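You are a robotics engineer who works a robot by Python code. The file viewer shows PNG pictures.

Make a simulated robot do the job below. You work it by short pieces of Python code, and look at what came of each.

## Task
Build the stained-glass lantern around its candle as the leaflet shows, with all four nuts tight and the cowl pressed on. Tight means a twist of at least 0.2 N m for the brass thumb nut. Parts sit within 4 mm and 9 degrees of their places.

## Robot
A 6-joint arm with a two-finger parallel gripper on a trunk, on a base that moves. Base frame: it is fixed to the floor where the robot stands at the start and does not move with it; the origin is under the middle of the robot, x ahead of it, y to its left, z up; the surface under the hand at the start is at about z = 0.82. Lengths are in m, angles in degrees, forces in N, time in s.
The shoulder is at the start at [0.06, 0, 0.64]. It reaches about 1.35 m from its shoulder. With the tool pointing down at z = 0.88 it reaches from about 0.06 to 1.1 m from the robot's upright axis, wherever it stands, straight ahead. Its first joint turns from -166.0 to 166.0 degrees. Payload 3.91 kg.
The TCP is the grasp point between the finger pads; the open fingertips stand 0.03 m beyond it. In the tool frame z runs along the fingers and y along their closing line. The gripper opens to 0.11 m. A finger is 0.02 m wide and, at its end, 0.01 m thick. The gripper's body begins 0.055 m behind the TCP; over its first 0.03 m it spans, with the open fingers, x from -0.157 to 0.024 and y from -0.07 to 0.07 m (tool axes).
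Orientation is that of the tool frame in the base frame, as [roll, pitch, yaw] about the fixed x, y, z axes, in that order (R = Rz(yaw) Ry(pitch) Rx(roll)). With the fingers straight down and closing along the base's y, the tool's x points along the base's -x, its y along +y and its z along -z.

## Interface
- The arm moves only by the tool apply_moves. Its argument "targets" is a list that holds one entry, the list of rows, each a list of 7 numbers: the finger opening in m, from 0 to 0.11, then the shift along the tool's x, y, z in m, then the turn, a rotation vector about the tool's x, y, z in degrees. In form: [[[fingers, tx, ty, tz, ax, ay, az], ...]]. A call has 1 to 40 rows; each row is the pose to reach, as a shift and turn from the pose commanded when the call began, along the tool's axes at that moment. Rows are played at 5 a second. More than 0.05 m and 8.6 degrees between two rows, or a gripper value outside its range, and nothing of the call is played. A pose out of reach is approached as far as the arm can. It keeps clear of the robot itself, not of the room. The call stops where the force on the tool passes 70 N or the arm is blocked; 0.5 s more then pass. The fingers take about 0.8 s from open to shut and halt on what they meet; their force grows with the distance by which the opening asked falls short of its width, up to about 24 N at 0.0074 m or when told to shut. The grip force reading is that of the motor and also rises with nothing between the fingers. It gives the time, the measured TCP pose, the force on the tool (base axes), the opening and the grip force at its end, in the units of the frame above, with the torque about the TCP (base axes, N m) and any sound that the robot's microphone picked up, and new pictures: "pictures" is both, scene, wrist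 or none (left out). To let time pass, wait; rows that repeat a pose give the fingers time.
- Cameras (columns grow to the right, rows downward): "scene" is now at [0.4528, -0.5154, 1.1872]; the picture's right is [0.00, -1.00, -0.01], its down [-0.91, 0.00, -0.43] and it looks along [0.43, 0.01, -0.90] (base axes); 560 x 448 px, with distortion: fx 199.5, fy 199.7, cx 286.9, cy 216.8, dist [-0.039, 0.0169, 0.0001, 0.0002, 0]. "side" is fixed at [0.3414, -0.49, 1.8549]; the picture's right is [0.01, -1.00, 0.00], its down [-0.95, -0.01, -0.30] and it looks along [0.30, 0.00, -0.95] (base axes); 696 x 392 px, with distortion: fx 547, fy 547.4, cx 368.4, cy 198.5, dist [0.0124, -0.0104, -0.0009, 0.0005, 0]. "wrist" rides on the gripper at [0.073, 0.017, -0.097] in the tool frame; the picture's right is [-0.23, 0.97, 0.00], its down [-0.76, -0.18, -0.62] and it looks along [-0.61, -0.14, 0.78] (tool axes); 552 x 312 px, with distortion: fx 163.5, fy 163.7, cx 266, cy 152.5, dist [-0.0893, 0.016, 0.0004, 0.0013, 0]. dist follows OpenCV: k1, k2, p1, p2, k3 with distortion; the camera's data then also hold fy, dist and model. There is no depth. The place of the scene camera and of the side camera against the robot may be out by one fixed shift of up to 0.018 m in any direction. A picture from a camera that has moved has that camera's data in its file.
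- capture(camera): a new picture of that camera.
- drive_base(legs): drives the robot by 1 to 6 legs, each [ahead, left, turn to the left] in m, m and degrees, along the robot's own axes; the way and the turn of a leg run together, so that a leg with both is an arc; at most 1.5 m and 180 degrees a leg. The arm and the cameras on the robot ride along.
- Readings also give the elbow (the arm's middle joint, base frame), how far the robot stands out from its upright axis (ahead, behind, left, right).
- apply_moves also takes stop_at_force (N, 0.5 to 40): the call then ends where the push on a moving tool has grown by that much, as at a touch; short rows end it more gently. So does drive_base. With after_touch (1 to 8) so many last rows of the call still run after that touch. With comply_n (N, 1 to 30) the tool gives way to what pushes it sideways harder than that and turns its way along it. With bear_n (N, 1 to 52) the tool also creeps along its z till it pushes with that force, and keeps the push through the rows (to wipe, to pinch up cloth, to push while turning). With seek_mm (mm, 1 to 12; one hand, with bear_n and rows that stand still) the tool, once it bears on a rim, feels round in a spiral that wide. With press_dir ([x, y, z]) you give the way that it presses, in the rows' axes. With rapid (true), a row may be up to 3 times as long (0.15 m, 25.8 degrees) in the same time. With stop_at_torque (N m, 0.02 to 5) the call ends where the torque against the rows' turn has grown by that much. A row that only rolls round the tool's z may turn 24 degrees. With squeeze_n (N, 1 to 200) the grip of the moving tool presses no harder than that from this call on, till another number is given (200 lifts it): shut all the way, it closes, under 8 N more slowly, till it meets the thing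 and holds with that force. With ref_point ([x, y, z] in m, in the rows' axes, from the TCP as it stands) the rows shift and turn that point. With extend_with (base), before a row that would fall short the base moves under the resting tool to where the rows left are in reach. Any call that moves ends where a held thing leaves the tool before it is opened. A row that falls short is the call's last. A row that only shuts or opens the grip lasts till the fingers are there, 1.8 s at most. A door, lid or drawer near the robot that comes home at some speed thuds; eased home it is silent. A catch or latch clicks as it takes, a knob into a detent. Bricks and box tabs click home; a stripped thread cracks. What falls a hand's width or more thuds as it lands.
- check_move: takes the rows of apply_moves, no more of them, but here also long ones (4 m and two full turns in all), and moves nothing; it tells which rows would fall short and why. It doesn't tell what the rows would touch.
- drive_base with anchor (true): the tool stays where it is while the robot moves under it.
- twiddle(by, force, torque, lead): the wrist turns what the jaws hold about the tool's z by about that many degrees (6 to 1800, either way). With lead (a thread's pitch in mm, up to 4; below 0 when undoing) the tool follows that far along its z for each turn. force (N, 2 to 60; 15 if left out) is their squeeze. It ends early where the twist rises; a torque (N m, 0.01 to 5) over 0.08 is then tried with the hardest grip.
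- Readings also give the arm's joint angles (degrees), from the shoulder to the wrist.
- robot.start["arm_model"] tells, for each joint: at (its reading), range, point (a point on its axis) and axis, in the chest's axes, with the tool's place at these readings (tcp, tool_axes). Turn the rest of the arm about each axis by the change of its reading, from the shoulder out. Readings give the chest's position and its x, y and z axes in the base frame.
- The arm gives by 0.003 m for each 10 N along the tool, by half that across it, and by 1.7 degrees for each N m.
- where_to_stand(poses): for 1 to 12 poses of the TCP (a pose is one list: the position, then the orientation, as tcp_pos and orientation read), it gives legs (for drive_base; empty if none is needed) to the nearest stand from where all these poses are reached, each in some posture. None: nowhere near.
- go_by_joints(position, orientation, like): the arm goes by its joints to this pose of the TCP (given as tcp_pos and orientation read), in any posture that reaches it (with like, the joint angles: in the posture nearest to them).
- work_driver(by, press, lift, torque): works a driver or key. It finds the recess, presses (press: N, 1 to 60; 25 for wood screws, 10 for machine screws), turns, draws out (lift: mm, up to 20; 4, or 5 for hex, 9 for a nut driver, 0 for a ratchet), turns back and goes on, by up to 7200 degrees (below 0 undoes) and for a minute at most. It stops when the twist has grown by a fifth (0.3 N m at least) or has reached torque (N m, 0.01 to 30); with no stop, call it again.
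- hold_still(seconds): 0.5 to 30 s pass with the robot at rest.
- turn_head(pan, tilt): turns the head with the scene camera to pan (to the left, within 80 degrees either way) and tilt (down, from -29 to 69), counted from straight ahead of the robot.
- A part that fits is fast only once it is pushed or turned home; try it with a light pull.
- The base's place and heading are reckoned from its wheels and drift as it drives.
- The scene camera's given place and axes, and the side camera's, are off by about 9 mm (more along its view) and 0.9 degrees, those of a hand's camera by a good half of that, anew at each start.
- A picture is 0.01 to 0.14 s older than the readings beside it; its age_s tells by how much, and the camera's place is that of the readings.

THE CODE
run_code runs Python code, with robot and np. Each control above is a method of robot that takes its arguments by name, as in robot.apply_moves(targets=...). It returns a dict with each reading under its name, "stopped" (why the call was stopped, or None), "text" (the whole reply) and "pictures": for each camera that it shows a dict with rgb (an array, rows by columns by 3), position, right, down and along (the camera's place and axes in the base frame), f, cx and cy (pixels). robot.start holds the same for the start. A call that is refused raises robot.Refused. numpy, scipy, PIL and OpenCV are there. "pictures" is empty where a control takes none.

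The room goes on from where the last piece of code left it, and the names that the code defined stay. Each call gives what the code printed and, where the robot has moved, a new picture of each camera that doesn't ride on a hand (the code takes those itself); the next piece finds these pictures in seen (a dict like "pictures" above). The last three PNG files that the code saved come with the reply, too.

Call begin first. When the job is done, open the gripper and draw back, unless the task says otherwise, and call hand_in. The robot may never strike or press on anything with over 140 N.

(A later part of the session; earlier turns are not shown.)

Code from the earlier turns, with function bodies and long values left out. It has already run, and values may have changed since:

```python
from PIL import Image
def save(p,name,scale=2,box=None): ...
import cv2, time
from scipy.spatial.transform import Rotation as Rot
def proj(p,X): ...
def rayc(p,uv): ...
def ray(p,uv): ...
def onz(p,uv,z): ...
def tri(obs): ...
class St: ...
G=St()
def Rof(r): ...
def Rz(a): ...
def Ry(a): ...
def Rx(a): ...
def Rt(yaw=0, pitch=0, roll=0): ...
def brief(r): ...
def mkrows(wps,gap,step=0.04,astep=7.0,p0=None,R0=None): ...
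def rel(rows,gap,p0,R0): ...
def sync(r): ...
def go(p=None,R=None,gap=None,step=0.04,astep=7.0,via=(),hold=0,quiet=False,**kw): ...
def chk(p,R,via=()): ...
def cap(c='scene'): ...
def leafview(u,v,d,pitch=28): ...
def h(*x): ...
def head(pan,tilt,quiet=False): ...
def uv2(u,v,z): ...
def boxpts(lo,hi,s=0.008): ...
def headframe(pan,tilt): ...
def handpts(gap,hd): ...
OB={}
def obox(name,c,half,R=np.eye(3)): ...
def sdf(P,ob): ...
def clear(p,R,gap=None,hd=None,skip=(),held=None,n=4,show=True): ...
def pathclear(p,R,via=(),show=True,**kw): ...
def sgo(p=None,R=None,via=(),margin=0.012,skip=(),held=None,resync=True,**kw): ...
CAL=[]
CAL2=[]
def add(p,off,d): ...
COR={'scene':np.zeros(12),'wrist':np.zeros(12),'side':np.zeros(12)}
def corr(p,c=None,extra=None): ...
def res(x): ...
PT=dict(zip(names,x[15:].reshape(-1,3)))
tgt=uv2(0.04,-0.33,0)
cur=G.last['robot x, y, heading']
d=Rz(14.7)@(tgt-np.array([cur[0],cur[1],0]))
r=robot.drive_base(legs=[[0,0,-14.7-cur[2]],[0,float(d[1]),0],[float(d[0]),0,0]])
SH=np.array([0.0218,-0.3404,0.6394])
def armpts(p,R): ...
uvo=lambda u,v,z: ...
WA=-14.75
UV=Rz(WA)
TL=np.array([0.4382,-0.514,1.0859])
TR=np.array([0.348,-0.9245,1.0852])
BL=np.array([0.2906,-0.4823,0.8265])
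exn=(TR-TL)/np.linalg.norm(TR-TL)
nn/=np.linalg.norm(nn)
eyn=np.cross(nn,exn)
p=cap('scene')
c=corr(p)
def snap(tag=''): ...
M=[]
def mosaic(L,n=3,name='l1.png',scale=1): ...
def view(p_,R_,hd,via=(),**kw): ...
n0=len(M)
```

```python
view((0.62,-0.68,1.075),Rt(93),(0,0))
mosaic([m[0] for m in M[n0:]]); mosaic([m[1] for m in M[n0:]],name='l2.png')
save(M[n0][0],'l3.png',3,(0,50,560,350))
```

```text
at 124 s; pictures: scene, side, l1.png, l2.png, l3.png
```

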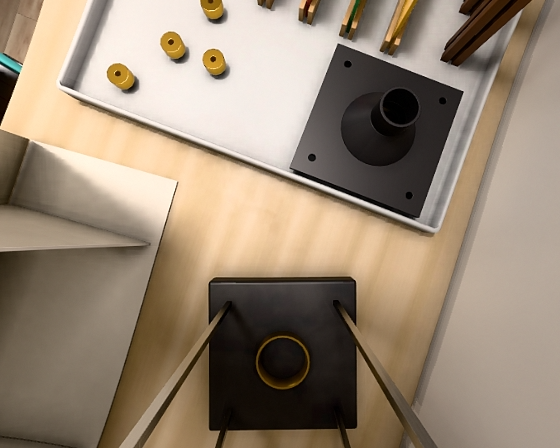

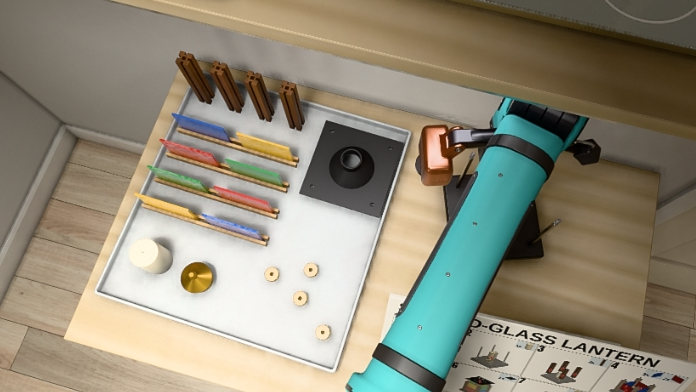

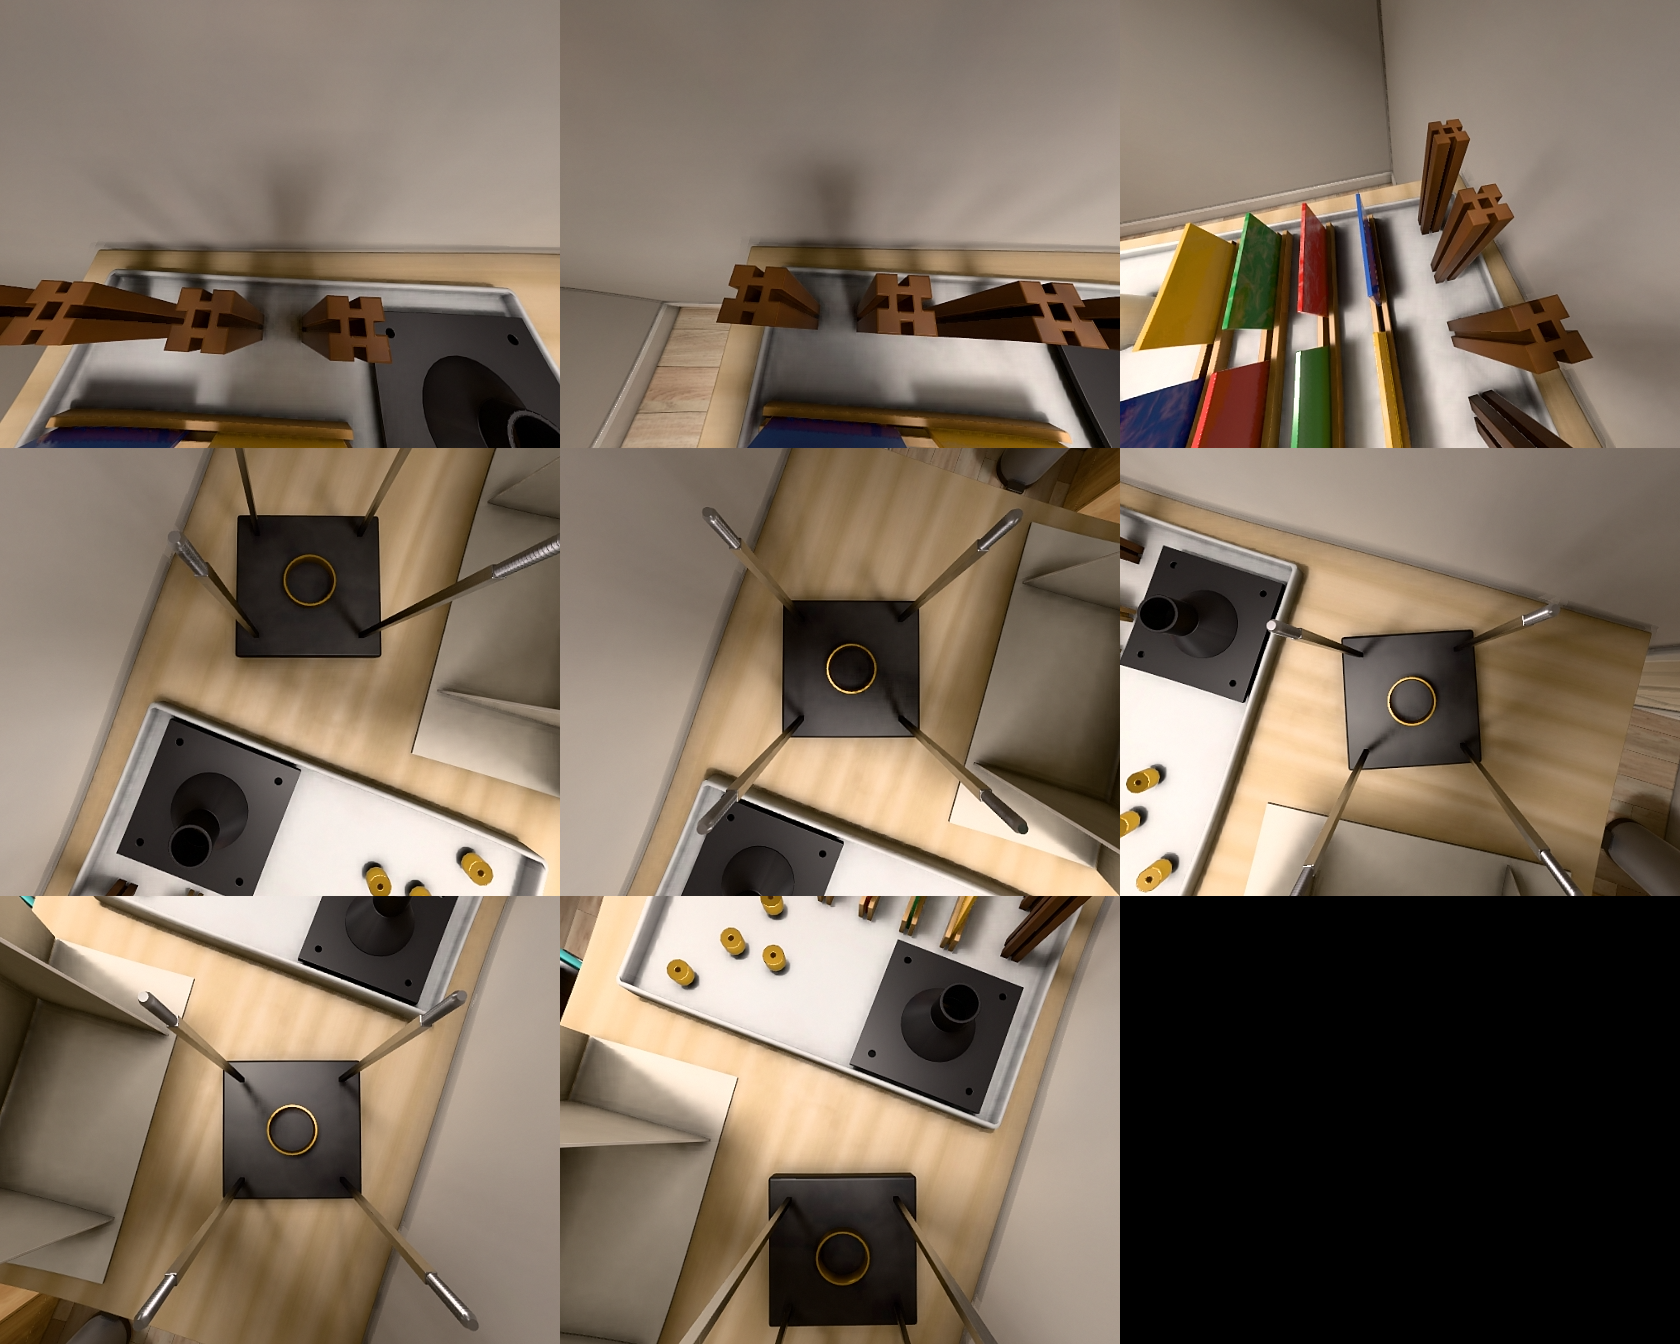

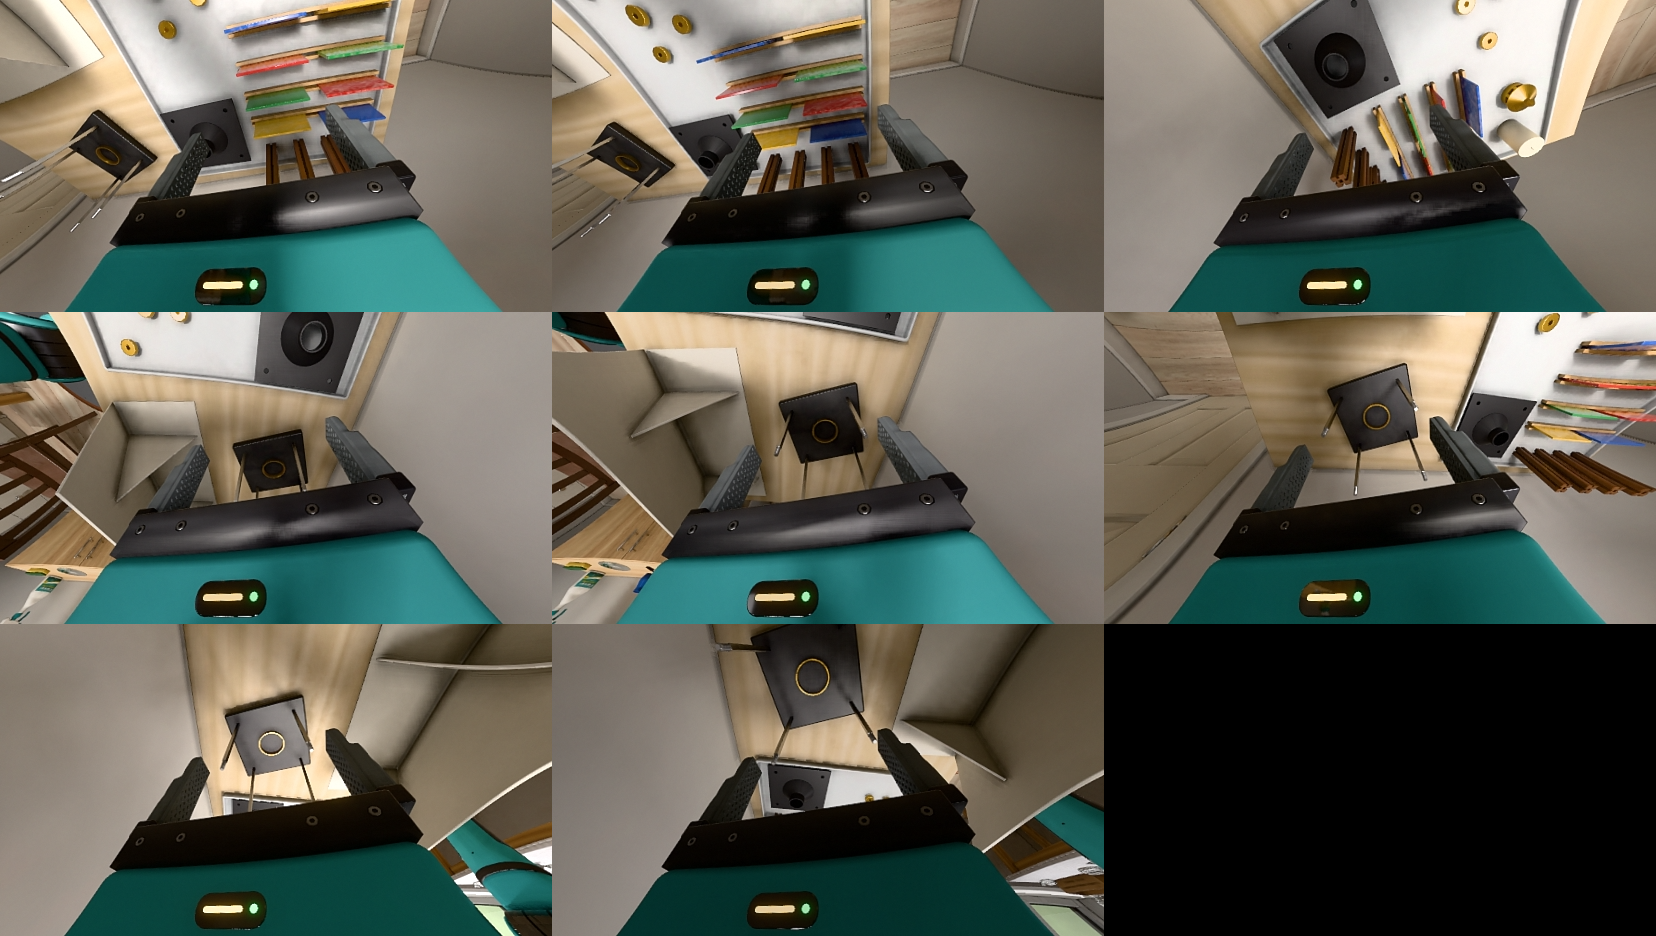

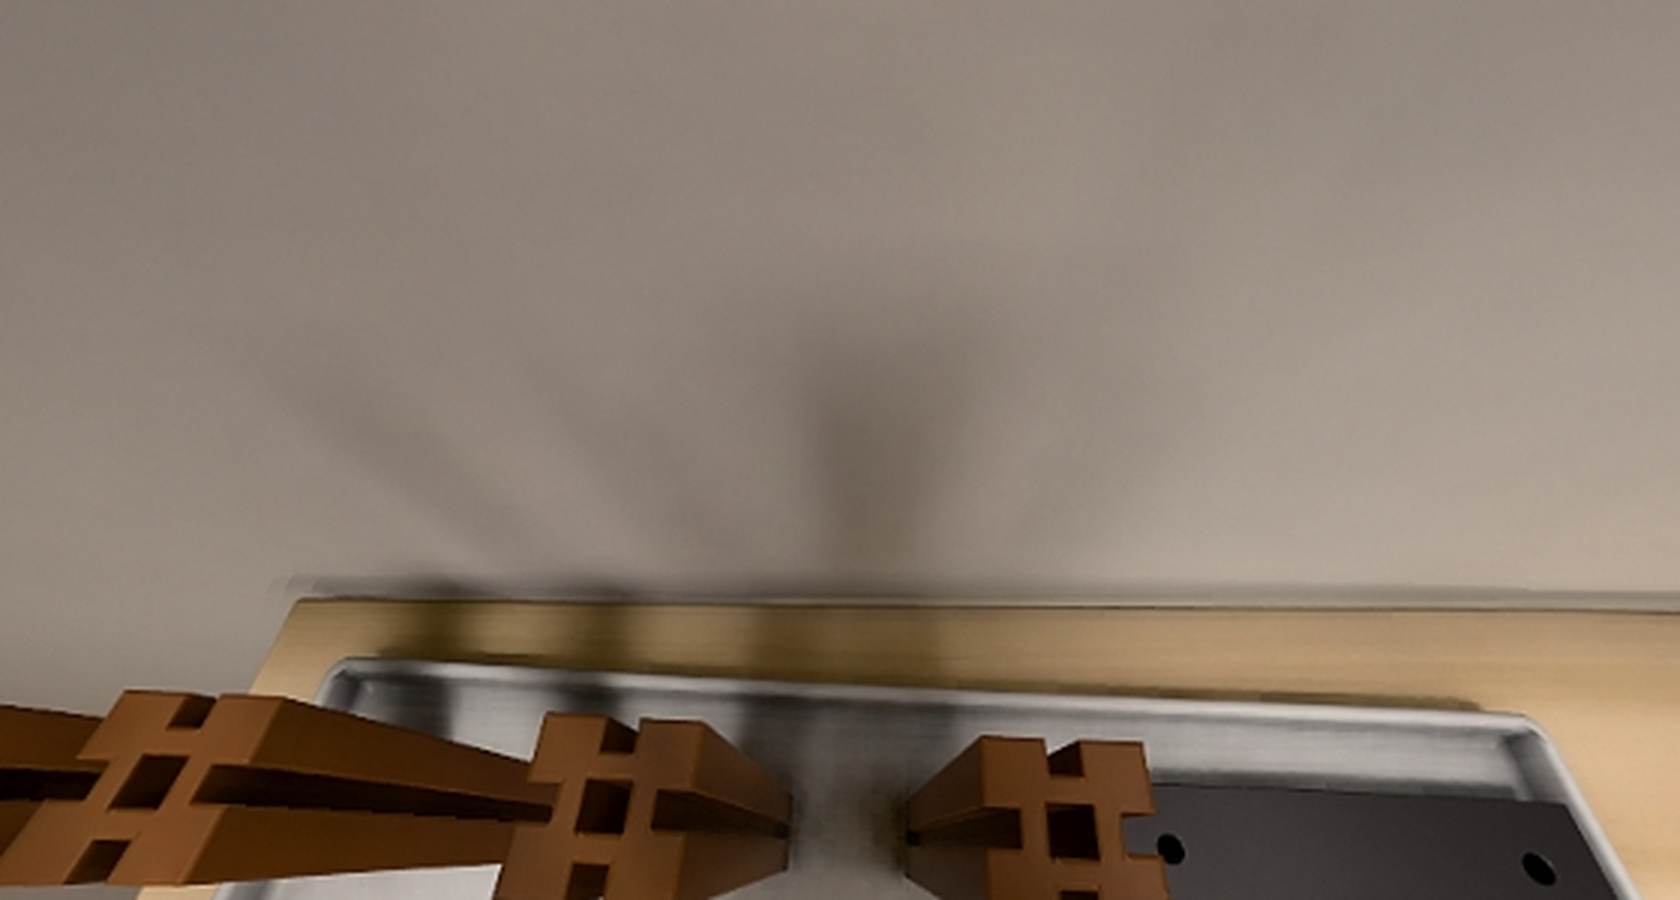

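```python
S=[corr(m[0]) for m in M]; W=[corr(m[1]) for m in M]
o=lambda x,y,ox=0,oy=0:(x-ox,y-oy)
po=[[(S[7],o(745,294,560)),(S[2],o(1232,153,1120))],[(S[6],(49,311)),(S[7],o(902,304,560)),(S[2],o(1342,157,1120))],[(S[6],(200,320)),(S[7],o(1055,313,560)),(S[2],o(1453,161,1120))],[(S[6],(357,328)),(S[2],o(1567,167,1120))]]
POST0=[]
for q in po: X,e=tri(q); POST0.append(X); print('post',X,X@UV,e)
print('post3 corners',onz(S[6],[(981/3,737/3+50),(1143/3,742/3+50),(1048/3,803/3+50),(1096/3,805/3+50),(1098/3,858/3+50),(1046/3,741/3+50),(1080/3,742/3+50),(1048/3,775/3+50)],POST0[3][2])@UV)
pa=[((90,632),(671,206)),((224,637),(779,209)),((254,641),(806,212)),((385,647),(916,216)),((84,702),(637,261)),((222,709),(765,267)),((249,711),(794,271)),((382,716),(925,278)),((79,773),(584,342)),((218,779),(748,350)),((246,784),(781,354)),((379,788),(937,361))]
PC=[]
for u1,u2 in pa: X,e=tri([(S[3],o(*u1,0,448)),(S[1],o(*u2,560))]); PC.append(X); print('pane',X@UV,e)
zt=np.mean([p[2] for p in PC]); PC+=list(onz(S[3],[o(70,848,0,448),o(210,852,0,448),o(242,855,0,448),o(375,860,0,448)],zt)); print(np.array(PC[-4:])@UV)
print('candle',tri([(S[5],(408,190)),(S[4],o(684,726,560,448)),(S[0],(72,330))]))
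print('cowl tip',tri([(S[5],(283.5,246.5)),(S[4],o(748,835,560,448))]))
print('chimney',tri([(S[13],(399,106)),(S[9],o(190,846,0,448)),(S[3],o(511,634,0,448))]))
print('base corners',tri([(S[13],(209.5,281)),(S[12],(223.5,165.5))]),tri([(S[13],(356,281)),(S[12],(360,165.5))]))
print('lid corner',tri([(S[13],(338,44)),(S[9],o(254,898,0,448))]),tri([(S[13],(290,169)),(S[9],o(301,770,0,448))]))
```

```text
post [ 0.8742 -0.1536  0.9745] [0.8845 0.0741 0.9745] [array([ 2.9, -1.7]), array([-2.6,  0.5])]
post [ 0.8533 -0.2177  0.9753] [0.8807 0.0067 0.9753] [array([ 1.1, -0.5]), array([ 1.6, -0.6]), array([-1.5,  0.5])]
post [ 0.8337 -0.2792  0.9755] [ 0.8773 -0.0578  0.9755] [array([-1. , -0.7]), array([ 1.4, -0.9]), array([-0.1,  1.4])]
post [ 0.8142 -0.3415  0.9764] [ 0.8743 -0.123   0.9764] [array([-0.8, -0.6]), array([0.7, 0.2])]
post3 corners [[ 0.8867 -0.1122  0.9764]
 [ 0.8858 -0.136   0.9764]
 [ 0.8779 -0.1207  0.9764]
 [ 0.8776 -0.1274  0.9764]
 [ 0.8712 -0.1265  0.9764]
 [ 0.8861 -0.1217  0.9764]
 [ 0.8859 -0.1266  0.9764]
 [ 0.8815 -0.1213  0.9764]]
pane [0.8048 0.0933 0.8973] [array([0.7, 0. ]), array([-0.5, -0.1])]
pane [ 0.7999 -0.0149  0.9006] [array([-1. ,  0.1]), array([0.9, 0. ])]
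pane [ 0.7969 -0.0392  0.9005] [array([ 0.4, -0. ]), array([-0.3,  0. ])]
pane [ 0.7924 -0.1394  0.9025] [array([ 0.3, -0.1]), array([-0.2,  0.1])]
pane [0.7495 0.0936 0.9004] [array([ 0.3, -0. ]), array([-0.3, -0. ])]
pane [ 0.745  -0.0143  0.9031] [array([-1.5,  0.3]), array([ 1.5, -0.1])]
pane [ 0.7431 -0.0352  0.8992] [array([ 0.1, -0. ]), array([-0.1,  0. ])]
pane [ 0.7386 -0.1395  0.8965] [array([ 0.3, -0. ]), array([-0.3,  0.1])]
pane [0.6954 0.0955 0.9012] [array([-0.6,  0.2]), array([ 0.9, -0.1])]
pane [ 0.6899 -0.0107  0.8979] [array([-0.,  0.]), array([ 0.1, -0. ])]
pane [ 0.688  -0.0337  0.9009] [array([ 0.6, -0.1]), array([-0.7,  0.1])]
pane [ 0.6842 -0.1357  0.9002] [array([0.7, 0. ]), array([-0.8,  0.1])]
[[ 0.6401  0.0994  0.9   ]
 [ 0.6354 -0.0056  0.9   ]
 [ 0.6332 -0.0301  0.9   ]
 [ 0.6295 -0.1319  0.9   ]]
candle (array([ 0.5346, -0.0967,  0.9048]), [array([ 0.2, -1.1]), array([2.2, 0.7]), array([-0.6,  0. ])])
cowl tip (array([ 0.5015, -0.1756,  0.881 ]), [array([-0.4,  0.9]), array([-0.7, -0.7])])
chimney (array([ 0.7147, -0.4523,  0.8875]), [array([0.4, 0.3]), array([1.1, 0.5]), array([-0. , -0.7])])
base corners (array([ 0.5314, -0.6396,  0.8377]), [array([-0.2, -0. ]), array([0.2, 0. ])]) (array([ 0.7   , -0.6295,  0.8385]), [array([0.1, 0. ]), array([-0.1,  0. ])])
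lid corner (array([ 0.6609, -0.3587,  0.8442]), [array([-2.4,  2.8]), array([-2.5,  3.7])]) (array([ 0.6162, -0.5071,  0.8456]), [array([-0.1,  0.1]), array([-0.1,  0.1])])
at 124 s; pictures: none, as the robot has not moved
```

```python
from scipy.ndimage import map_coordinates, gaussian_filter
def seg(a,b,step=0.003,trim=0.0012):
    a=np.asarray(a,float); b=np.asarray(b,float); return a,b
def segpts(a,b,n,t0=0.1,t1=0.9):
    a=np.asarray(a,float); b=np.asarray(b,float); t=np.linspace(t0,t1,n)[:,None]
    d=(b-a)/np.linalg.norm(b-a); return np.hstack([a+(b-a)*t,np.tile(d,(n,1))])
def circ(c,r,n,R=np.eye(3)):
    a=(np.arange(n)+0.5)*2*np.pi/n
    return np.hstack([np.asarray(c)+r*np.stack([np.cos(a),np.sin(a),0*a],1)@R.T,np.stack([-np.sin(a),np.cos(a),0*a],1)@R.T])
def xf(E,c,R): return np.hstack([E[:,:3]@R.T+c,E[:,3:]@R.T])
def cylsil(c,r,z0,z1,cam,n):
    d=cam[:2]-np.asarray(c[:2]); L=np.linalg.norm(d); out=[]
    if L<r*1.05: L=r*1.05
    b=np.arctan2(d[1],d[0]); al=np.arccos(r/L)
    for s in (1,-1):
        q=np.asarray(c[:2])+r*np.array([np.cos(b+s*al),np.sin(b+s*al)]); out.append(segpts([*q,z0],[*q,z1],n))
    return np.vstack(out)
def square(hs,z,n,t0=0.1,t1=0.9):
    c=[(hs,hs),(-hs,hs),(-hs,-hs),(hs,-hs)]
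    return np.vstack([segpts([*c[i],z],[*c[(i+1)%4],z],n,t0,t1) for i in range(4)])
PAR={}
def setp(**k): PAR.update({a:float(b) for a,b in k.items()})
setp(bx=0.6208,by=-0.7172,byaw=3.3,bh=0.0845,bz=0.838,ro=0.0305,ri=0.027,rz=0.8505,rs=0.06,rr=0.003,rtop=1.009,rsq=0.003)
for i,X in enumerate(POST0): setp(**{'p%dx'%i:X[0],'p%dy'%i:X[1],'p%dyaw'%i:-17.3})
setp(ph=0.012,pb=0.0034,pg=0.0025,pd=0.0072,pz=0.9755)
for i in range(8):
    c=(PC[2*i]+PC[2*i+1])/2; setp(**{'g%dx'%i:c[0],'g%dy'%i:c[1],'g%dyaw'%i:-17.3,'g%dl'%i:0.0})
setp(gw=0.052,gt=0.002,gz=0.900)
for i in range(4): setp(**{'n%dx'%i:PT['N%d'%i][0],'n%dy'%i:PT['N%d'%i][1]})
setp(nr=0.0128,nh=0.003,nz=0.839)
setp(lx=0.7157,ly=-0.4512,lyaw=-17.3,lh=0.078,lz=0.843,lhr=0.004,ls=0.06,cro=0.018,cri=0.015,cz=0.8875)
setp(kx=0.5346,ky=-0.0967,kr=0.0255,kz=0.9035,wx=0.5015,wy=-0.1756,wr=0.028,wz=0.856)
RODS={'A':(1,1),'B':(1,-1),'C':(-1,1),'D':(-1,-1)}
def rodxy(n,P=None):
    P=PAR if P is None else P; s=RODS[n]
    return np.array([P['bx'],P['by']])+Rz(P['byaw'])[:2,:2]@(np.array(s)*P['rs'])
def e_base(P,cam):
    c=np.array([P['bx'],P['by'],0]); R=Rz(P['byaw'])
    E=[xf(square(P['bh'],P['bz'],14),c,R),circ(c+[0,0,P['rz']],P['ro'],24),circ(c+[0,0,P['rz']],P['ri'],24)]
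    for n in RODS:
        q=rodxy(n,P); E.append(cylsil(q,P['rr'],0.991,1.005,cam,5))
        l=R.T@(cam-[*q,0]); 
        sx,sy=np.sign(l[0]),np.sign(l[1])
        for k in ((sx,-sy),(-sx,sy)):
            w=q+R[:2,:2]@(np.array(k)*P['rsq']); E.append(segpts([*w,0.86],[*w,0.985],8))
    return np.vstack(E)
def postedges(P,cl,L=0.15):
    h_,b,g,d=P['ph'],P['pb'],P['pg'],P['pd']; E=[square(b,0,2,0.3,0.7)]
    one=np.vstack([segpts([h_,g,0],[h_,h_,0],3,0.25,0.75),segpts([h_,-g,0],[h_,-h_,0],3,0.25,0.75),segpts([d,-g,0],[d,g,0],1,0.5,0.5),segpts([d,g,0],[h_,g,0],1,0.5,0.5),segpts([d,-g,0],[h_,-g,0],1,0.5,0.5)])
    for k in range(4): E.append(xf(one,np.zeros(3),Rz(90*k)))
    for sx in (1,-1):
        for sy in (1,-1): E.append(segpts([sx*h_,sy*h_,0],[sx*h_,sy*h_,-L],8))
    return np.vstack(E)
def mk_post(i):
    def f(P,cam): return xf(postedges(P,None),np.array([P['p%dx'%i],P['p%dy'%i],P['pz']]),Rz(P['p%dyaw'%i]))
    return f
def mk_pane(i):
    def f(P,cam):
        w,t=P['gw'],P['gt']; R=Rz(P['g%dyaw'%i])@Ry(P['g%dl'%i]); c=np.array([P['g%dx'%i],P['g%dy'%i],P['gz']])
        E=[segpts([s*t,-w,0],[s*t,w,0],8) for s in (1,-1)]
        l=R.T@(cam-c)
        for sy in (1,-1):
            sx=np.sign(l[0])*(-1 if l[1]*sy>w else 1); E.append(segpts([sx*t,sy*w,0],[sx*t,sy*w,-0.06],6))
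        return xf(np.vstack(E),c,R)
    return f
def mk_nut(i):
    def f(P,cam):
        c=[P['n%dx'%i],P['n%dy'%i],P['nz']]; return np.vstack([circ(c,P['nr'],16),circ(c,P['nh'],6)])
    return f
def e_lid(P,cam):
    c=np.array([P['lx'],P['ly'],0]); R=Rz(P['lyaw']); E=[xf(square(P['lh'],P['lz'],14),c,R),circ(c+[0,0,P['cz']],P['cro'],16),circ(c+[0,0,P['cz']],P['cri'],16)]
    for s in RODS.values(): E.append(circ(c+R@[s[0]*P['ls'],s[1]*P['ls'],P['lz']],P['lhr'],8))
    return np.vstack(E)
def e_candle(P,cam): return np.vstack([circ([P['kx'],P['ky'],P['kz']],P['kr'],24),cylsil([P['kx'],P['ky']],P['kr'],0.83,0.90,cam,6)])
def e_cowl(P,cam): return circ([P['wx'],P['wy'],P['wz']],P['wr'],28)
OBJ={'base':(e_base,'bx by byaw bh bz ro ri rz rs rr rsq'.split()),'lid':(e_lid,'lx ly lyaw lh lz lhr ls cro cri cz'.split()),'candle':(e_candle,'kx ky kr kz'.split()),'cowl':(e_cowl,'wx wy wr wz'.split())}
for i in range(4): OBJ['post%d'%i]=(mk_post(i),['p%dx'%i,'p%dy'%i,'p%dyaw'%i,'ph','pb','pg','pd','pz']); OBJ['nut%d'%i]=(mk_nut(i),['n%dx'%i,'n%dy'%i,'nr','nh','nz'])
for i in range(8): OBJ['pane%d'%i]=(mk_pane(i),['g%dx'%i,'g%dy'%i,'g%dyaw'%i,'g%dl'%i,'gw','gt','gz'])
def occluders(P):
    O=[]
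    for i in range(4): O.append((np.array([P['p%dx'%i],P['p%dy'%i],P['pz']-0.075]),np.array([P['ph'],P['ph'],0.075])-0.0004,Rz(P['p%dyaw'%i])))
    for i in range(8): O.append((np.array([P['g%dx'%i],P['g%dy'%i],P['gz']-0.0375]),np.array([P['gt'],P['gw'],0.0375])-0.0009,Rz(P['g%dyaw'%i])))
    O.append((np.array([P['kx'],P['ky'],P['kz']-0.04]),np.array([0.017,0.017,0.039]),np.eye(3)))
    O.append(OB['easel']); return O
def hidden(X,cam,O):
    hid=np.zeros(len(X),bool)
    for c,hf,R in O:
        a=(X-c)@R; b=(cam-c)@R; d=b-a
        with np.errstate(divide='ignore',invalid='ignore'):
            t1=(-hf-a)/d; t2=(hf-a)/d
        lo=np.minimum(t1,t2).max(1); hi=np.maximum(t1,t2).min(1)
        hid|=(lo<hi)&(hi>0)&(lo<1)
    return hid
WM=np.ones((312,552),np.uint8)
cv2.fillPoly(WM,[np.array([(60,312),(105,245),(128,196),(146,190),(166,160),(198,128),(213,142),(200,190),(325,168),(322,100),(340,100),(365,120),(395,155),(420,170),(428,215),(505,312)])],0)
def findedges(c,E,rng,O=(),mask=None,thr=5):
    if 'blur' not in c: c['blur']=gaussian_filter(c['rgb'].astype(float),(0.5,0.5,0))
    im=c['blur']; H_,W_=im.shape[:2]
    X=E[:,:3]; dz=(X-c['position'])@c['along']; rad=np.linalg.norm(X-c['position'],axis=1)
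    u=proj(c,X); t=proj(c,X+E[:,3:]*1e-4)-u; tl=np.linalg.norm(t,axis=1); t/=tl[:,None]+1e-12; n=np.stack([-t[:,1],t[:,0]],1)
    ok=(dz>0.42*rad)&(u[:,0]>5)&(u[:,0]<W_-6)&(u[:,1]>5)&(u[:,1]<H_-6)&~hidden(X,c['position'],O)
    if mask is not None: ok&=mask[np.clip(u[:,1],0,H_-1).astype(int),np.clip(u[:,0],0,W_-1).astype(int)]>0
    idx=np.where(ok)[0]
    if len(idx)==0: return idx,np.zeros((0,2)),np.zeros((0,2)),np.zeros(0)
    s=np.arange(-rng-0.75,rng+0.76,0.25); prof=0
    for k in (-0.7,0,0.7):
        q=u[idx,None,:]+s[None,:,None]*n[idx,None,:]+k*t[idx,None,:]
        prof=prof+np.stack([map_coordinates(im[...,ch],[q[...,1],q[...,0]],order=1,mode='nearest') for ch in range(3)],-1)/3
    g=np.linalg.norm(prof[:,4:]-prof[:,:-4],axis=2)/np.sqrt(3); s2=s[2:-2]
    pk=(g[:,1:-1]>=g[:,:-2])&(g[:,1:-1]>g[:,2:]); sc_=np.where(pk,g[:,1:-1]*np.exp(-0.5*(s2[1:-1]/(0.7*rng))**2),0)
    j=sc_.argmax(1)+1; r_=np.arange(len(idx)); gm=g[r_,j]
    den=g[r_,j-1]-2*gm+g[r_,j+1]; off=s2[j]+0.25*np.clip(0.5*(g[r_,j-1]-g[r_,j+1])/np.minimum(den,-1e-6),-1,1)
    good=(sc_.max(1)>0)&(gm>thr)
    return idx[good],(u[idx]+off[:,None]*n[idx])[good],n[idx][good],np.minimum(gm[good]/15,1)
def overlay(c,Es,scale=3,box=None,O=(),col=(0,255,0)):
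    im=Image.fromarray(c['rgb']); box=box or (0,0,im.width,im.height); im=im.crop(box); im=np.array(im.resize((int(im.width*scale),int(im.height*scale)),Image.LANCZOS))
    for E in Es:
        X=E[:,:3]; ok=((X-c['position'])@c['along']>0.4*np.linalg.norm(X-c['position'],axis=1))&~hidden(X,c['position'],O)
        for q in (proj(c,X[ok])-box[:2]+0.5)*scale-0.5: cv2.circle(im,(int(round(q[0]*4)),int(round(q[1]*4))),5,col,-1,cv2.LINE_AA,2)
    return im
def allE(c,objs=None): return [OBJ[k][0](PAR,c['position']) for k in (objs or OBJ)]
save(overlay(S[13],allE(S[13]),2.5,O=occluders(PAR)),'l1.png',1); save(overlay(S[4],allE(S[4]),2.5,O=occluders(PAR)),'l2.png',1)
```

```text
at 124 s; pictures: l1.png, l2.png
```

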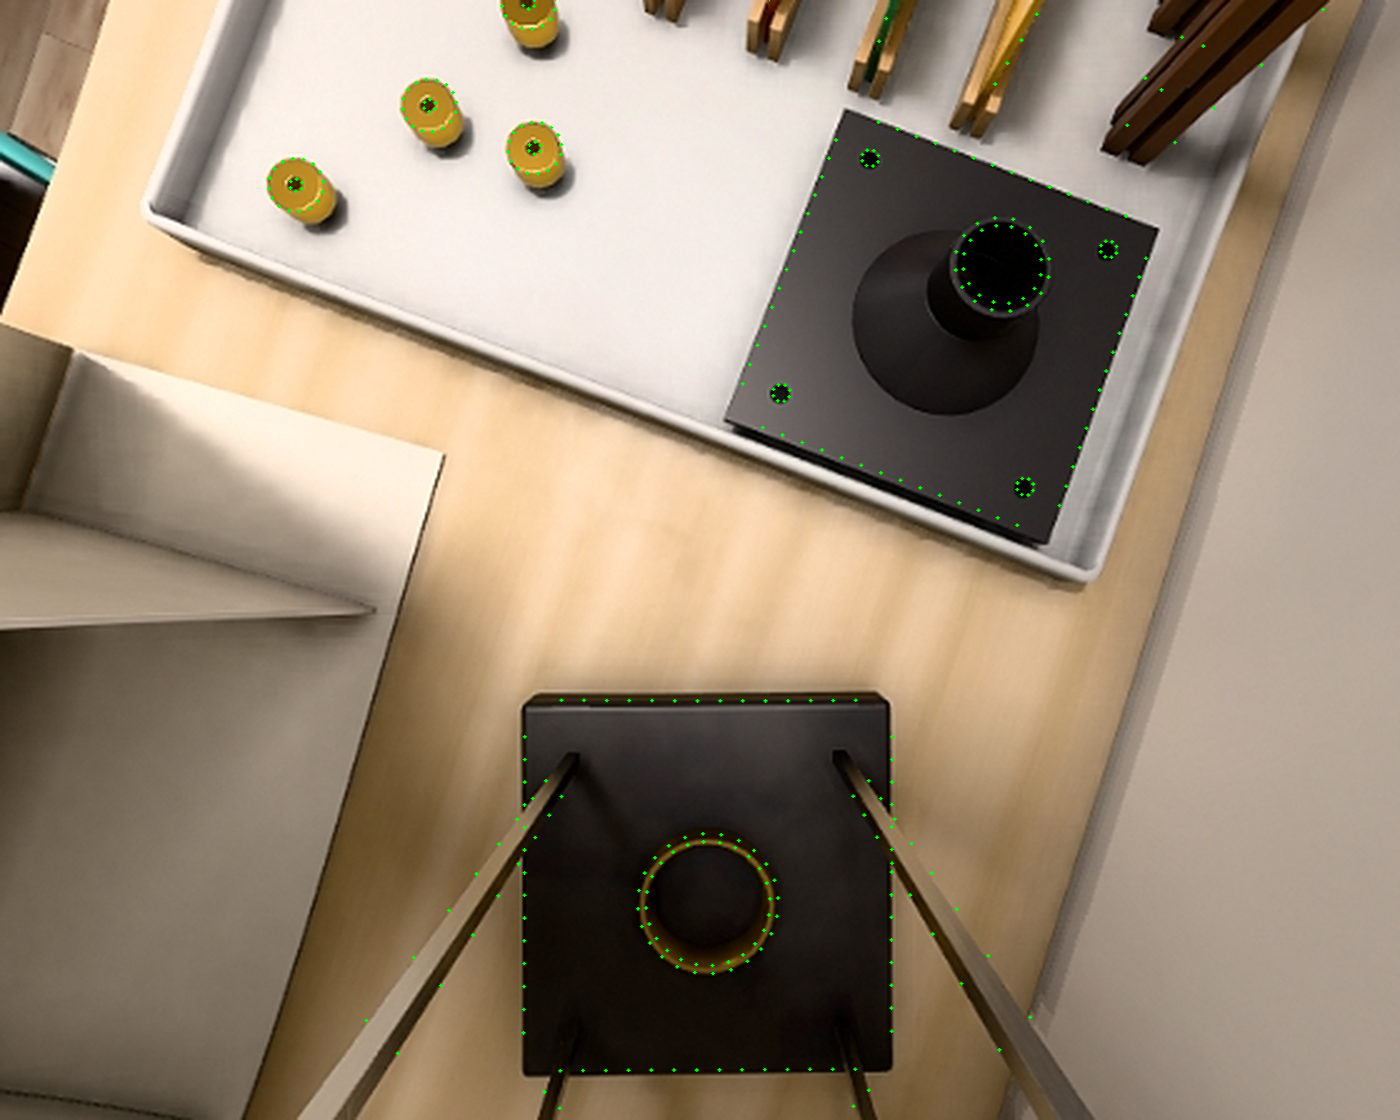

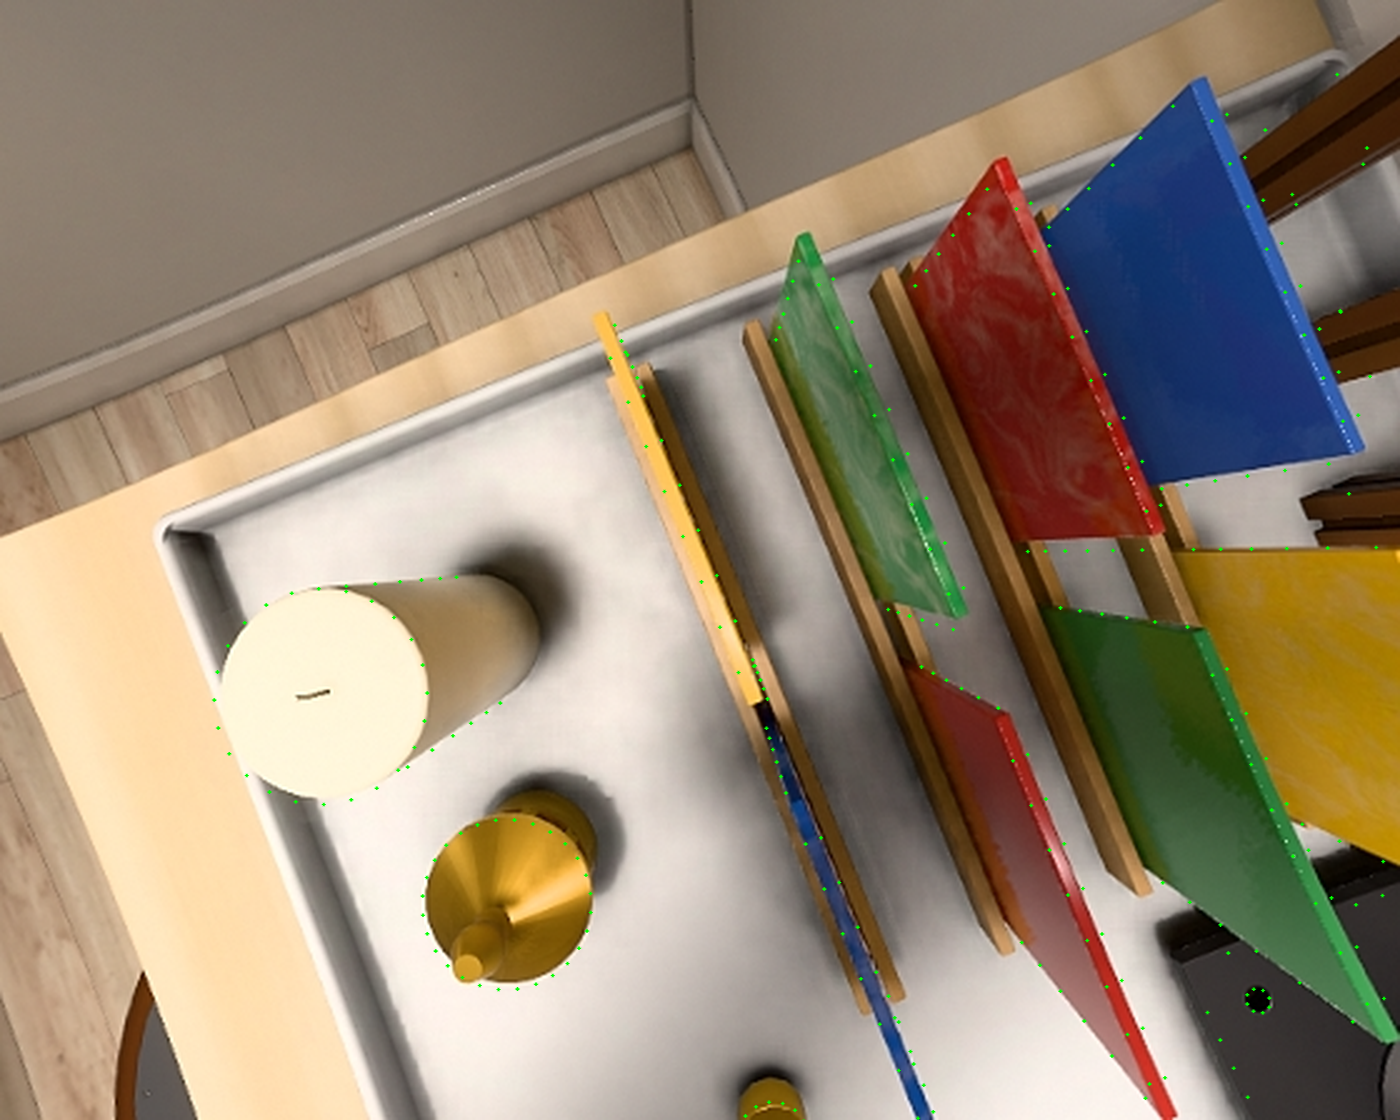

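```python
setp(lh=0.081,rsq=0.0025)
VIEWS=[(p,0) for m in M for p in m]+[(p,1) for m in CAL+CAL2 for p in m]
EXT={}  # per pose extra
OLD=np.zeros(3)
def posekey(p): return tuple(np.round(p['tcp'],4))
def camof(p,old,cs=None,ex_=None,oldv=None):
    e=EXT.get(posekey(p),np.zeros(6)) if ex_ is None else ex_
    c=corr(p,cs)
    Re=Rot.from_rotvec(e[:3]).as_matrix(); piv=p['tcp']
    c['position']=piv+Re@(c['position']-piv)+e[3:]
    for k in ('right','down','along'): c[k]=Re@c[k]
    if old:
        ov=OLD if oldv is None else oldv; Ro=Rz(np.degrees(ov[2])); pv=np.array([0.65,-0.4,0])
        c['position']=pv+Ro@(c['position']-pv)+[ov[0],ov[1],0]
        for k in ('right','down','along'): c[k]=Ro@c[k]
    if 'blur' not in p: p['blur']=gaussian_filter(p['rgb'].astype(float),(0.5,0.5,0))
    c['blur']=p['blur']; return c
def bigfit(rng,views=VIEWS,sig=(0.0012,0.0004),verbose=True):
    global OLD
    pn=list(PAR); keys=sorted({posekey(p) for p,_ in views}); n0=len(pn); nS=n0; nW=n0+12; nO=nW+6; nE=nO+3; N=nE+6*len(keys)
    H=np.zeros((N,N)); g=np.zeros(N); O=occluders(PAR); stat=[]
    for p,old in views:
        c=camof(p,old); cam=c['position']; Xs=[];Us=[];Ns=[];Ws=[];Js=[]
        for name,(f,pl) in OBJ.items():
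            E=f(PAR,cam); idx,u,n,w=findedges(c,E,rng,O,WM if p['cam']=='wrist' else None)
            if len(idx)==0: continue
            J=np.zeros((len(idx),N)); u0=proj(c,E[idx,:3])
            for k in pl:
                P2=dict(PAR); d=1e-3 if ('yaw' in k or (k[0]=='g' and k[-1]=='l')) else 1e-6; P2[k]+=d
                J[:,pn.index(k)]=((proj(c,f(P2,cam)[idx,:3])-u0)*n).sum(1)/d
            Xs.append(E[idx,:3]);Us.append(u);Ns.append(n);Ws.append(w);Js.append(J)
        if not Xs: continue
        X=np.vstack(Xs);u=np.vstack(Us);n=np.vstack(Ns);w=np.concatenate(Ws);J=np.vstack(Js); u0=proj(c,X); r_=((u0-u)*n).sum(1); d=1e-6
        dd=lambda c2:((proj(c2,X)-u0)*n).sum(1)/d
        base=nS if p['cam']=='scene' else nW
        for k in range(12 if p['cam']=='scene' else 6):
            cs=COR[p['cam']].copy(); cs[k]+=d; J[:,base+k]=dd(camof(p,old,cs))
        e0=EXT.get(posekey(p),np.zeros(6)); ki=nE+6*keys.index(posekey(p))
        for k in range(6): e=e0.copy(); e[k]+=d; J[:,ki+k]=dd(camof(p,old,None,e))
        if old:
            for k in range(3): ov=OLD.copy(); ov[k]+=d; J[:,nO+k]=dd(camof(p,old,None,None,ov))
        w=w/(1+(r_/(0.3*rng))**2)/0.7**2
        H+=J.T@(J*w[:,None]); g+=J.T@(w*r_); stat.append((p['id'],p['cam'][0],len(r_),round(float(np.median(np.abs(r_))),2)))
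    pr=np.r_[[1/(3.0 if ('yaw' in k or (k[0]=='g' and k[-1]=='l')) else 0.005)**2 for k in pn],[1/0.03**2]*3,[1/0.012**2]*3,[1/0.006**2]*3,[1/0.012**2]*3,[1/0.01**2]*3,[1/0.005**2]*3,[1/0.01**2]*3,np.tile([1/sig[0]**2]*3+[1/sig[1]**2]*3,len(keys))]
    cur=np.r_[np.zeros(n0),COR['scene'],COR['wrist'][:6],OLD,np.concatenate([EXT.get(k,np.zeros(6)) for k in keys])]
    A=H+np.diag(pr); dx=-np.linalg.solve(A,g+pr*cur)
    for i,k in enumerate(pn): PAR[k]+=dx[i]
    COR['scene']=COR['scene']+dx[nS:nW]; COR['wrist'][:6]+=dx[nW:nO]; OLD=OLD+dx[nO:nE]
    for i,k in enumerate(keys): EXT[k]=EXT.get(k,np.zeros(6))+dx[nE+6*i:nE+6*i+6]
    if verbose: print(rng,'median',np.median([s[3] for s in stat]))
    return stat,np.sqrt(np.diag(np.linalg.inv(A)))
t0=time.time()
for rng in (4,4,3,3,2,2,1.5,1.5): stat,sd=bigfit(rng)
print(time.time()-t0,stat)
print({k:round(v,4) for k,v in PAR.items()})
print('scene',np.degrees(COR['scene'][:3]),COR['scene'][3:]); print('wrist',np.degrees(COR['wrist'][:3]),COR['wrist'][3:6]); print('old',OLD)
n0=len(PAR); print('sd',sd[n0:n0+21])
for k,e in EXT.items(): print(np.array(k),np.degrees(e[:3]).round(2),(e[3:]*1000).round(2))
```

```text
4 median 0.765
4 median 0.405
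3 median 0.29
3 median 0.26
2 median 0.24
2 median 0.23
1.5 median 0.22
1.5 median 0.22
68.77053642272949 [(42, 's', 949, 0.2), (43, 'w', 244, 0.29), (44, 's', 561, 0.23), (45, 'w', 330, 0.4), (46, 's', 442, 0.23), (47, 'w', 534, 0.29), (48, 's', 488, 0.19), (49, 'w', 564, 0.26), (50, 's', 281, 0.23), (51, 'w', 412, 0.22), (52, 's', 224, 0.2), (53, 'w', 341, 0.22), (54, 's', 220, 0.22), (55, 'w', 515, 0.27), (56, 's', 216, 0.18), (57, 'w', 586, 0.22), (58, 's', 371, 0.21), (59, 'w', 353, 0.19), (60, 's', 317, 0.15), (61, 'w', 232, 0.32), (62, 's', 241, 0.13), (63, 'w', 196, 0.38), (64, 's', 352, 0.17), (65, 'w', 682, 0.25), (66, 's', 253, 0.14), (67, 'w', 204, 0.23), (68, 's', 339, 0.16), (69, 'w', 251, 0.21), (21, 's', 366, 0.22), (22, 'w', 424, 0.41), (23, 's', 332, 0.21), (24, 'w', 295, 0.24), (25, 's', 308, 0.21), (26, 'w', 551, 0.17), (27, 's', 456, 0.14), (28, 'w', 429, 0.24), (29, 's', 322, 0.25), (30, 'w', 368, 0.43), (31, 's', 305, 0.29), (32, 'w', 558, 0.28), (33, 's', 248, 0.16), (34, 'w', 223, 0.29), (35, 's', 211, 0.16), (36, 'w', 182, 0.3), (37, 's', 258, 0.18), (38, 'w', 593, 0.33)]
{'bx': np.float64(0.6206), 'by': np.float64(-0.7183), 'byaw': np.float64(3.691), 'bh': np.float64(0.0844), 'bz': np.float64(0.8429), 'ro': np.float64(0.0291), 'ri': np.float64(0.0266), 'rz': np.float64(0.8553), 'rs': np.float64(0.06), 'rr': np.float64(0.0027), 'rtop': np.float64(1.009), 'rsq': np.float64(0.0028), 'p0x': np.float64(0.872), 'p0y': np.float64(-0.1565), 'p0yaw': np.float64(-17.6748), 'p1x': np.float64(0.8524), 'p1y': np.float64(-0.2181), 'p1yaw': np.float64(-17.5468), 'p2x': np.float64(0.8328), 'p2y': np.float64(-0.2799), 'p2yaw': np.float64(-17.5784), 'p3x': np.float64(0.8132), 'p3y': np.float64(-0.3416), 'p3yaw': np.float64(-17.5378), 'ph': np.float64(0.0119), 'pb':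 np.float64(0.0034), 'pg': np.float64(0.0025), 'pd': np.float64(0.007), 'pz': np.float64(0.9788), 'g0x': np.float64(0.7856), 'g0y': np.float64(-0.1653), 'g0yaw': np.float64(-17.6487), 'g0l': np.float64(-0.0753), 'g1x': np.float64(0.7464), 'g1y': np.float64(-0.2891), 'g1yaw': np.float64(-17.5092), 'g1l': np.float64(-0.2042), 'g2x': np.float64(0.7333), 'g2y': np.float64(-0.1486), 'g2yaw': np.float64(-17.5372), 'g2l': np.float64(-0.2854), 'g3x': np.float64(0.694), 'g3y': np.float64(-0.2725), 'g3yaw': np.float64(-17.5566), 'g3l': np.float64(-0.1176), 'g4x': np.float64(0.681), 'g4y': np.float64(-0.132), 'g4yaw': np.float64(-17.5135), 'g4l': np.float64(-0.2583), 'g5x': np.float64(0.6417), 'g5y': np.float64(-0.2558), 'g5yaw': np.float64(-17.5281), 'g5l': np.float64(-0.0811), 'g6x': np.float64(0.6287), 'g6y': np.float64(-0.1154), 'g6yaw': np.float64(-17.5162), 'g6l': np.float64(0.1168), 'g7x': np.float64(0.5894), 'g7y': np.float64(-0.2391), 'g7yaw': np.float64(-17.5763), 'g7l': np.float64(0.1204), 'gw': np.float64(0.0516), 'gt': np.float64(0.0019), 'gz': np.float64(0.9028), 'n0x': np.float64(0.5091), 'n0y': np.float64(-0.3078), 'n1x': np.float64(0.5172), 'n1y': np.float64(-0.379), 'n2x': np.float64(0.4656), 'n2y': np.float64(-0.3612), 'n3x': np.float64(0.4061), 'n3y': np.float64(-0.4038), 'nr': np.float64(0.0128), 'nh': np.float64(0.0032), 'nz': np.float64(0.8424), 'lx': np.float64(0.7156), 'ly': np.float64(-0.4525), 'lyaw': np.float64(-17.5566), 'lh': np.float64(0.08), 'lz': np.float64(0.8452), 'lhr': np.float64(0.0042), 'ls': np.float64(0.06), 'cro': np.float64(0.017), 'cri': np.float64(0.017), 'cz': np.float64(0.8906), 'kx': np.float64(0.536), 'ky': np.float64(-0.0968), 'kr': np.float64(0.0249), 'kz': np.float64(0.9066), 'wx': np.float64(0.5012), 'wy': np.float64(-0.1756), 'wr':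 np.float64(0.028), 'wz': np.float64(0.8565)}
scene [ 1.33    0.5065 -0.546 ] [-0.0009  0.0051  0.0057 -0.0002  0.0003  0.0017  0.0008  0.0086 -0.0063]
wrist [ 0.2485 -0.1464 -0.1166] [ 0.0046  0.0034 -0.0025]
old [ 0.0001 -0.0011 -0.0015]
sd [0.0003 0.0003 0.0003 0.0052 0.0003 0.0002 0.0003 0.0052 0.0043 0.     0.     0.0044 0.0004 0.0003 0.0003 0.0001 0.001  0.0012 0.0002 0.0002 0.0005]
[ 0.2976 -0.3643  1.2184] [-0.    0.02 -0.02] [-0.07  0.16  0.21]
[ 0.5002 -0.2187  1.0398] [0.04 0.02 0.04] [ 0.19 -0.28  0.19]
[ 0.5494 -0.3293  1.0301] [ 0.02  0.   -0.03] [-0.02  0.1   0.01]
[ 0.5519 -0.7202  1.0994] [-0.07  0.02  0.04] [ 0.08 -0.14  0.42]
[ 0.5535 -0.329   1.0289] [-0.   -0.03 -0.01] [-0.11  0.19 -0.15]
[ 0.559  -0.2493  1.031 ] [ 0.04  0.   -0.04] [ 0.25 -0.06 -0.14]
[ 0.5592 -0.7196  1.0815] [-0.04  0.01  0.06] [0.09 0.01 0.15]
[ 0.5601 -0.2211  1.0295] [ 0.01 -0.   -0.03] [ 0.23  0.02 -0.17]
[ 0.6009 -0.2     1.041 ] [ 0.05 -0.08 -0.03] [-0.15 -0.02 -0.39]
[ 0.618  -0.6212  1.0918] [0.   0.04 0.02] [ 0.07 -0.12 -0.11]
[ 0.6189 -0.2987  1.0506] [ 0.02  0.02 -0.02] [ 0.04  0.05 -0.15]
[ 0.6189 -0.2797  1.0309] [0.03 0.   0.01] [ 0.21 -0.15  0.06]
[ 0.6191 -0.6481  1.0818] [-0.07  0.03  0.04] [0.15 0.13 0.12]
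[ 0.6195 -0.8175  1.0906] [-0.04  0.01  0.01] [ 0.12 -0.1   0.35]
[ 0.6203 -0.3322  1.0285] [ 0.05  0.09 -0.04] [ 0.25 -0.13 -0.17]
[ 0.6215 -0.6805  1.0739] [-0.04  0.02  0.01] [0.08 0.09 0.26]
[ 0.6298 -0.2413  1.0598] [ 0.02 -0.01 -0.02] [ 0.1   0.1  -0.07]
[ 0.6316 -0.5197  1.074 ] [-0.03 -0.01  0.02] [-0.19 -0.13  0.02]
[ 0.6317 -0.5606  1.0738] [-0.05 -0.01  0.04] [-0.15 -0.06 -0.09]
[ 0.6602 -0.2806  1.051 ] [ 0.04  0.06 -0.05] [-0.32  0.52  0.02]
[ 0.6823 -0.3617  1.0292] [ 0.05 -0.07 -0.04] [-0.46 -0.15 -0.04]
[ 0.6891 -0.1591  1.0478] [ 0.02  0.08 -0.01] [-0.22 -0.07  0.01]
[ 0.6995 -0.401   1.0516] [ 0.01 -0.02 -0.  ] [-0.17  0.02 -0.35]
at 124 s; pictures: none, as the robot has not moved
```

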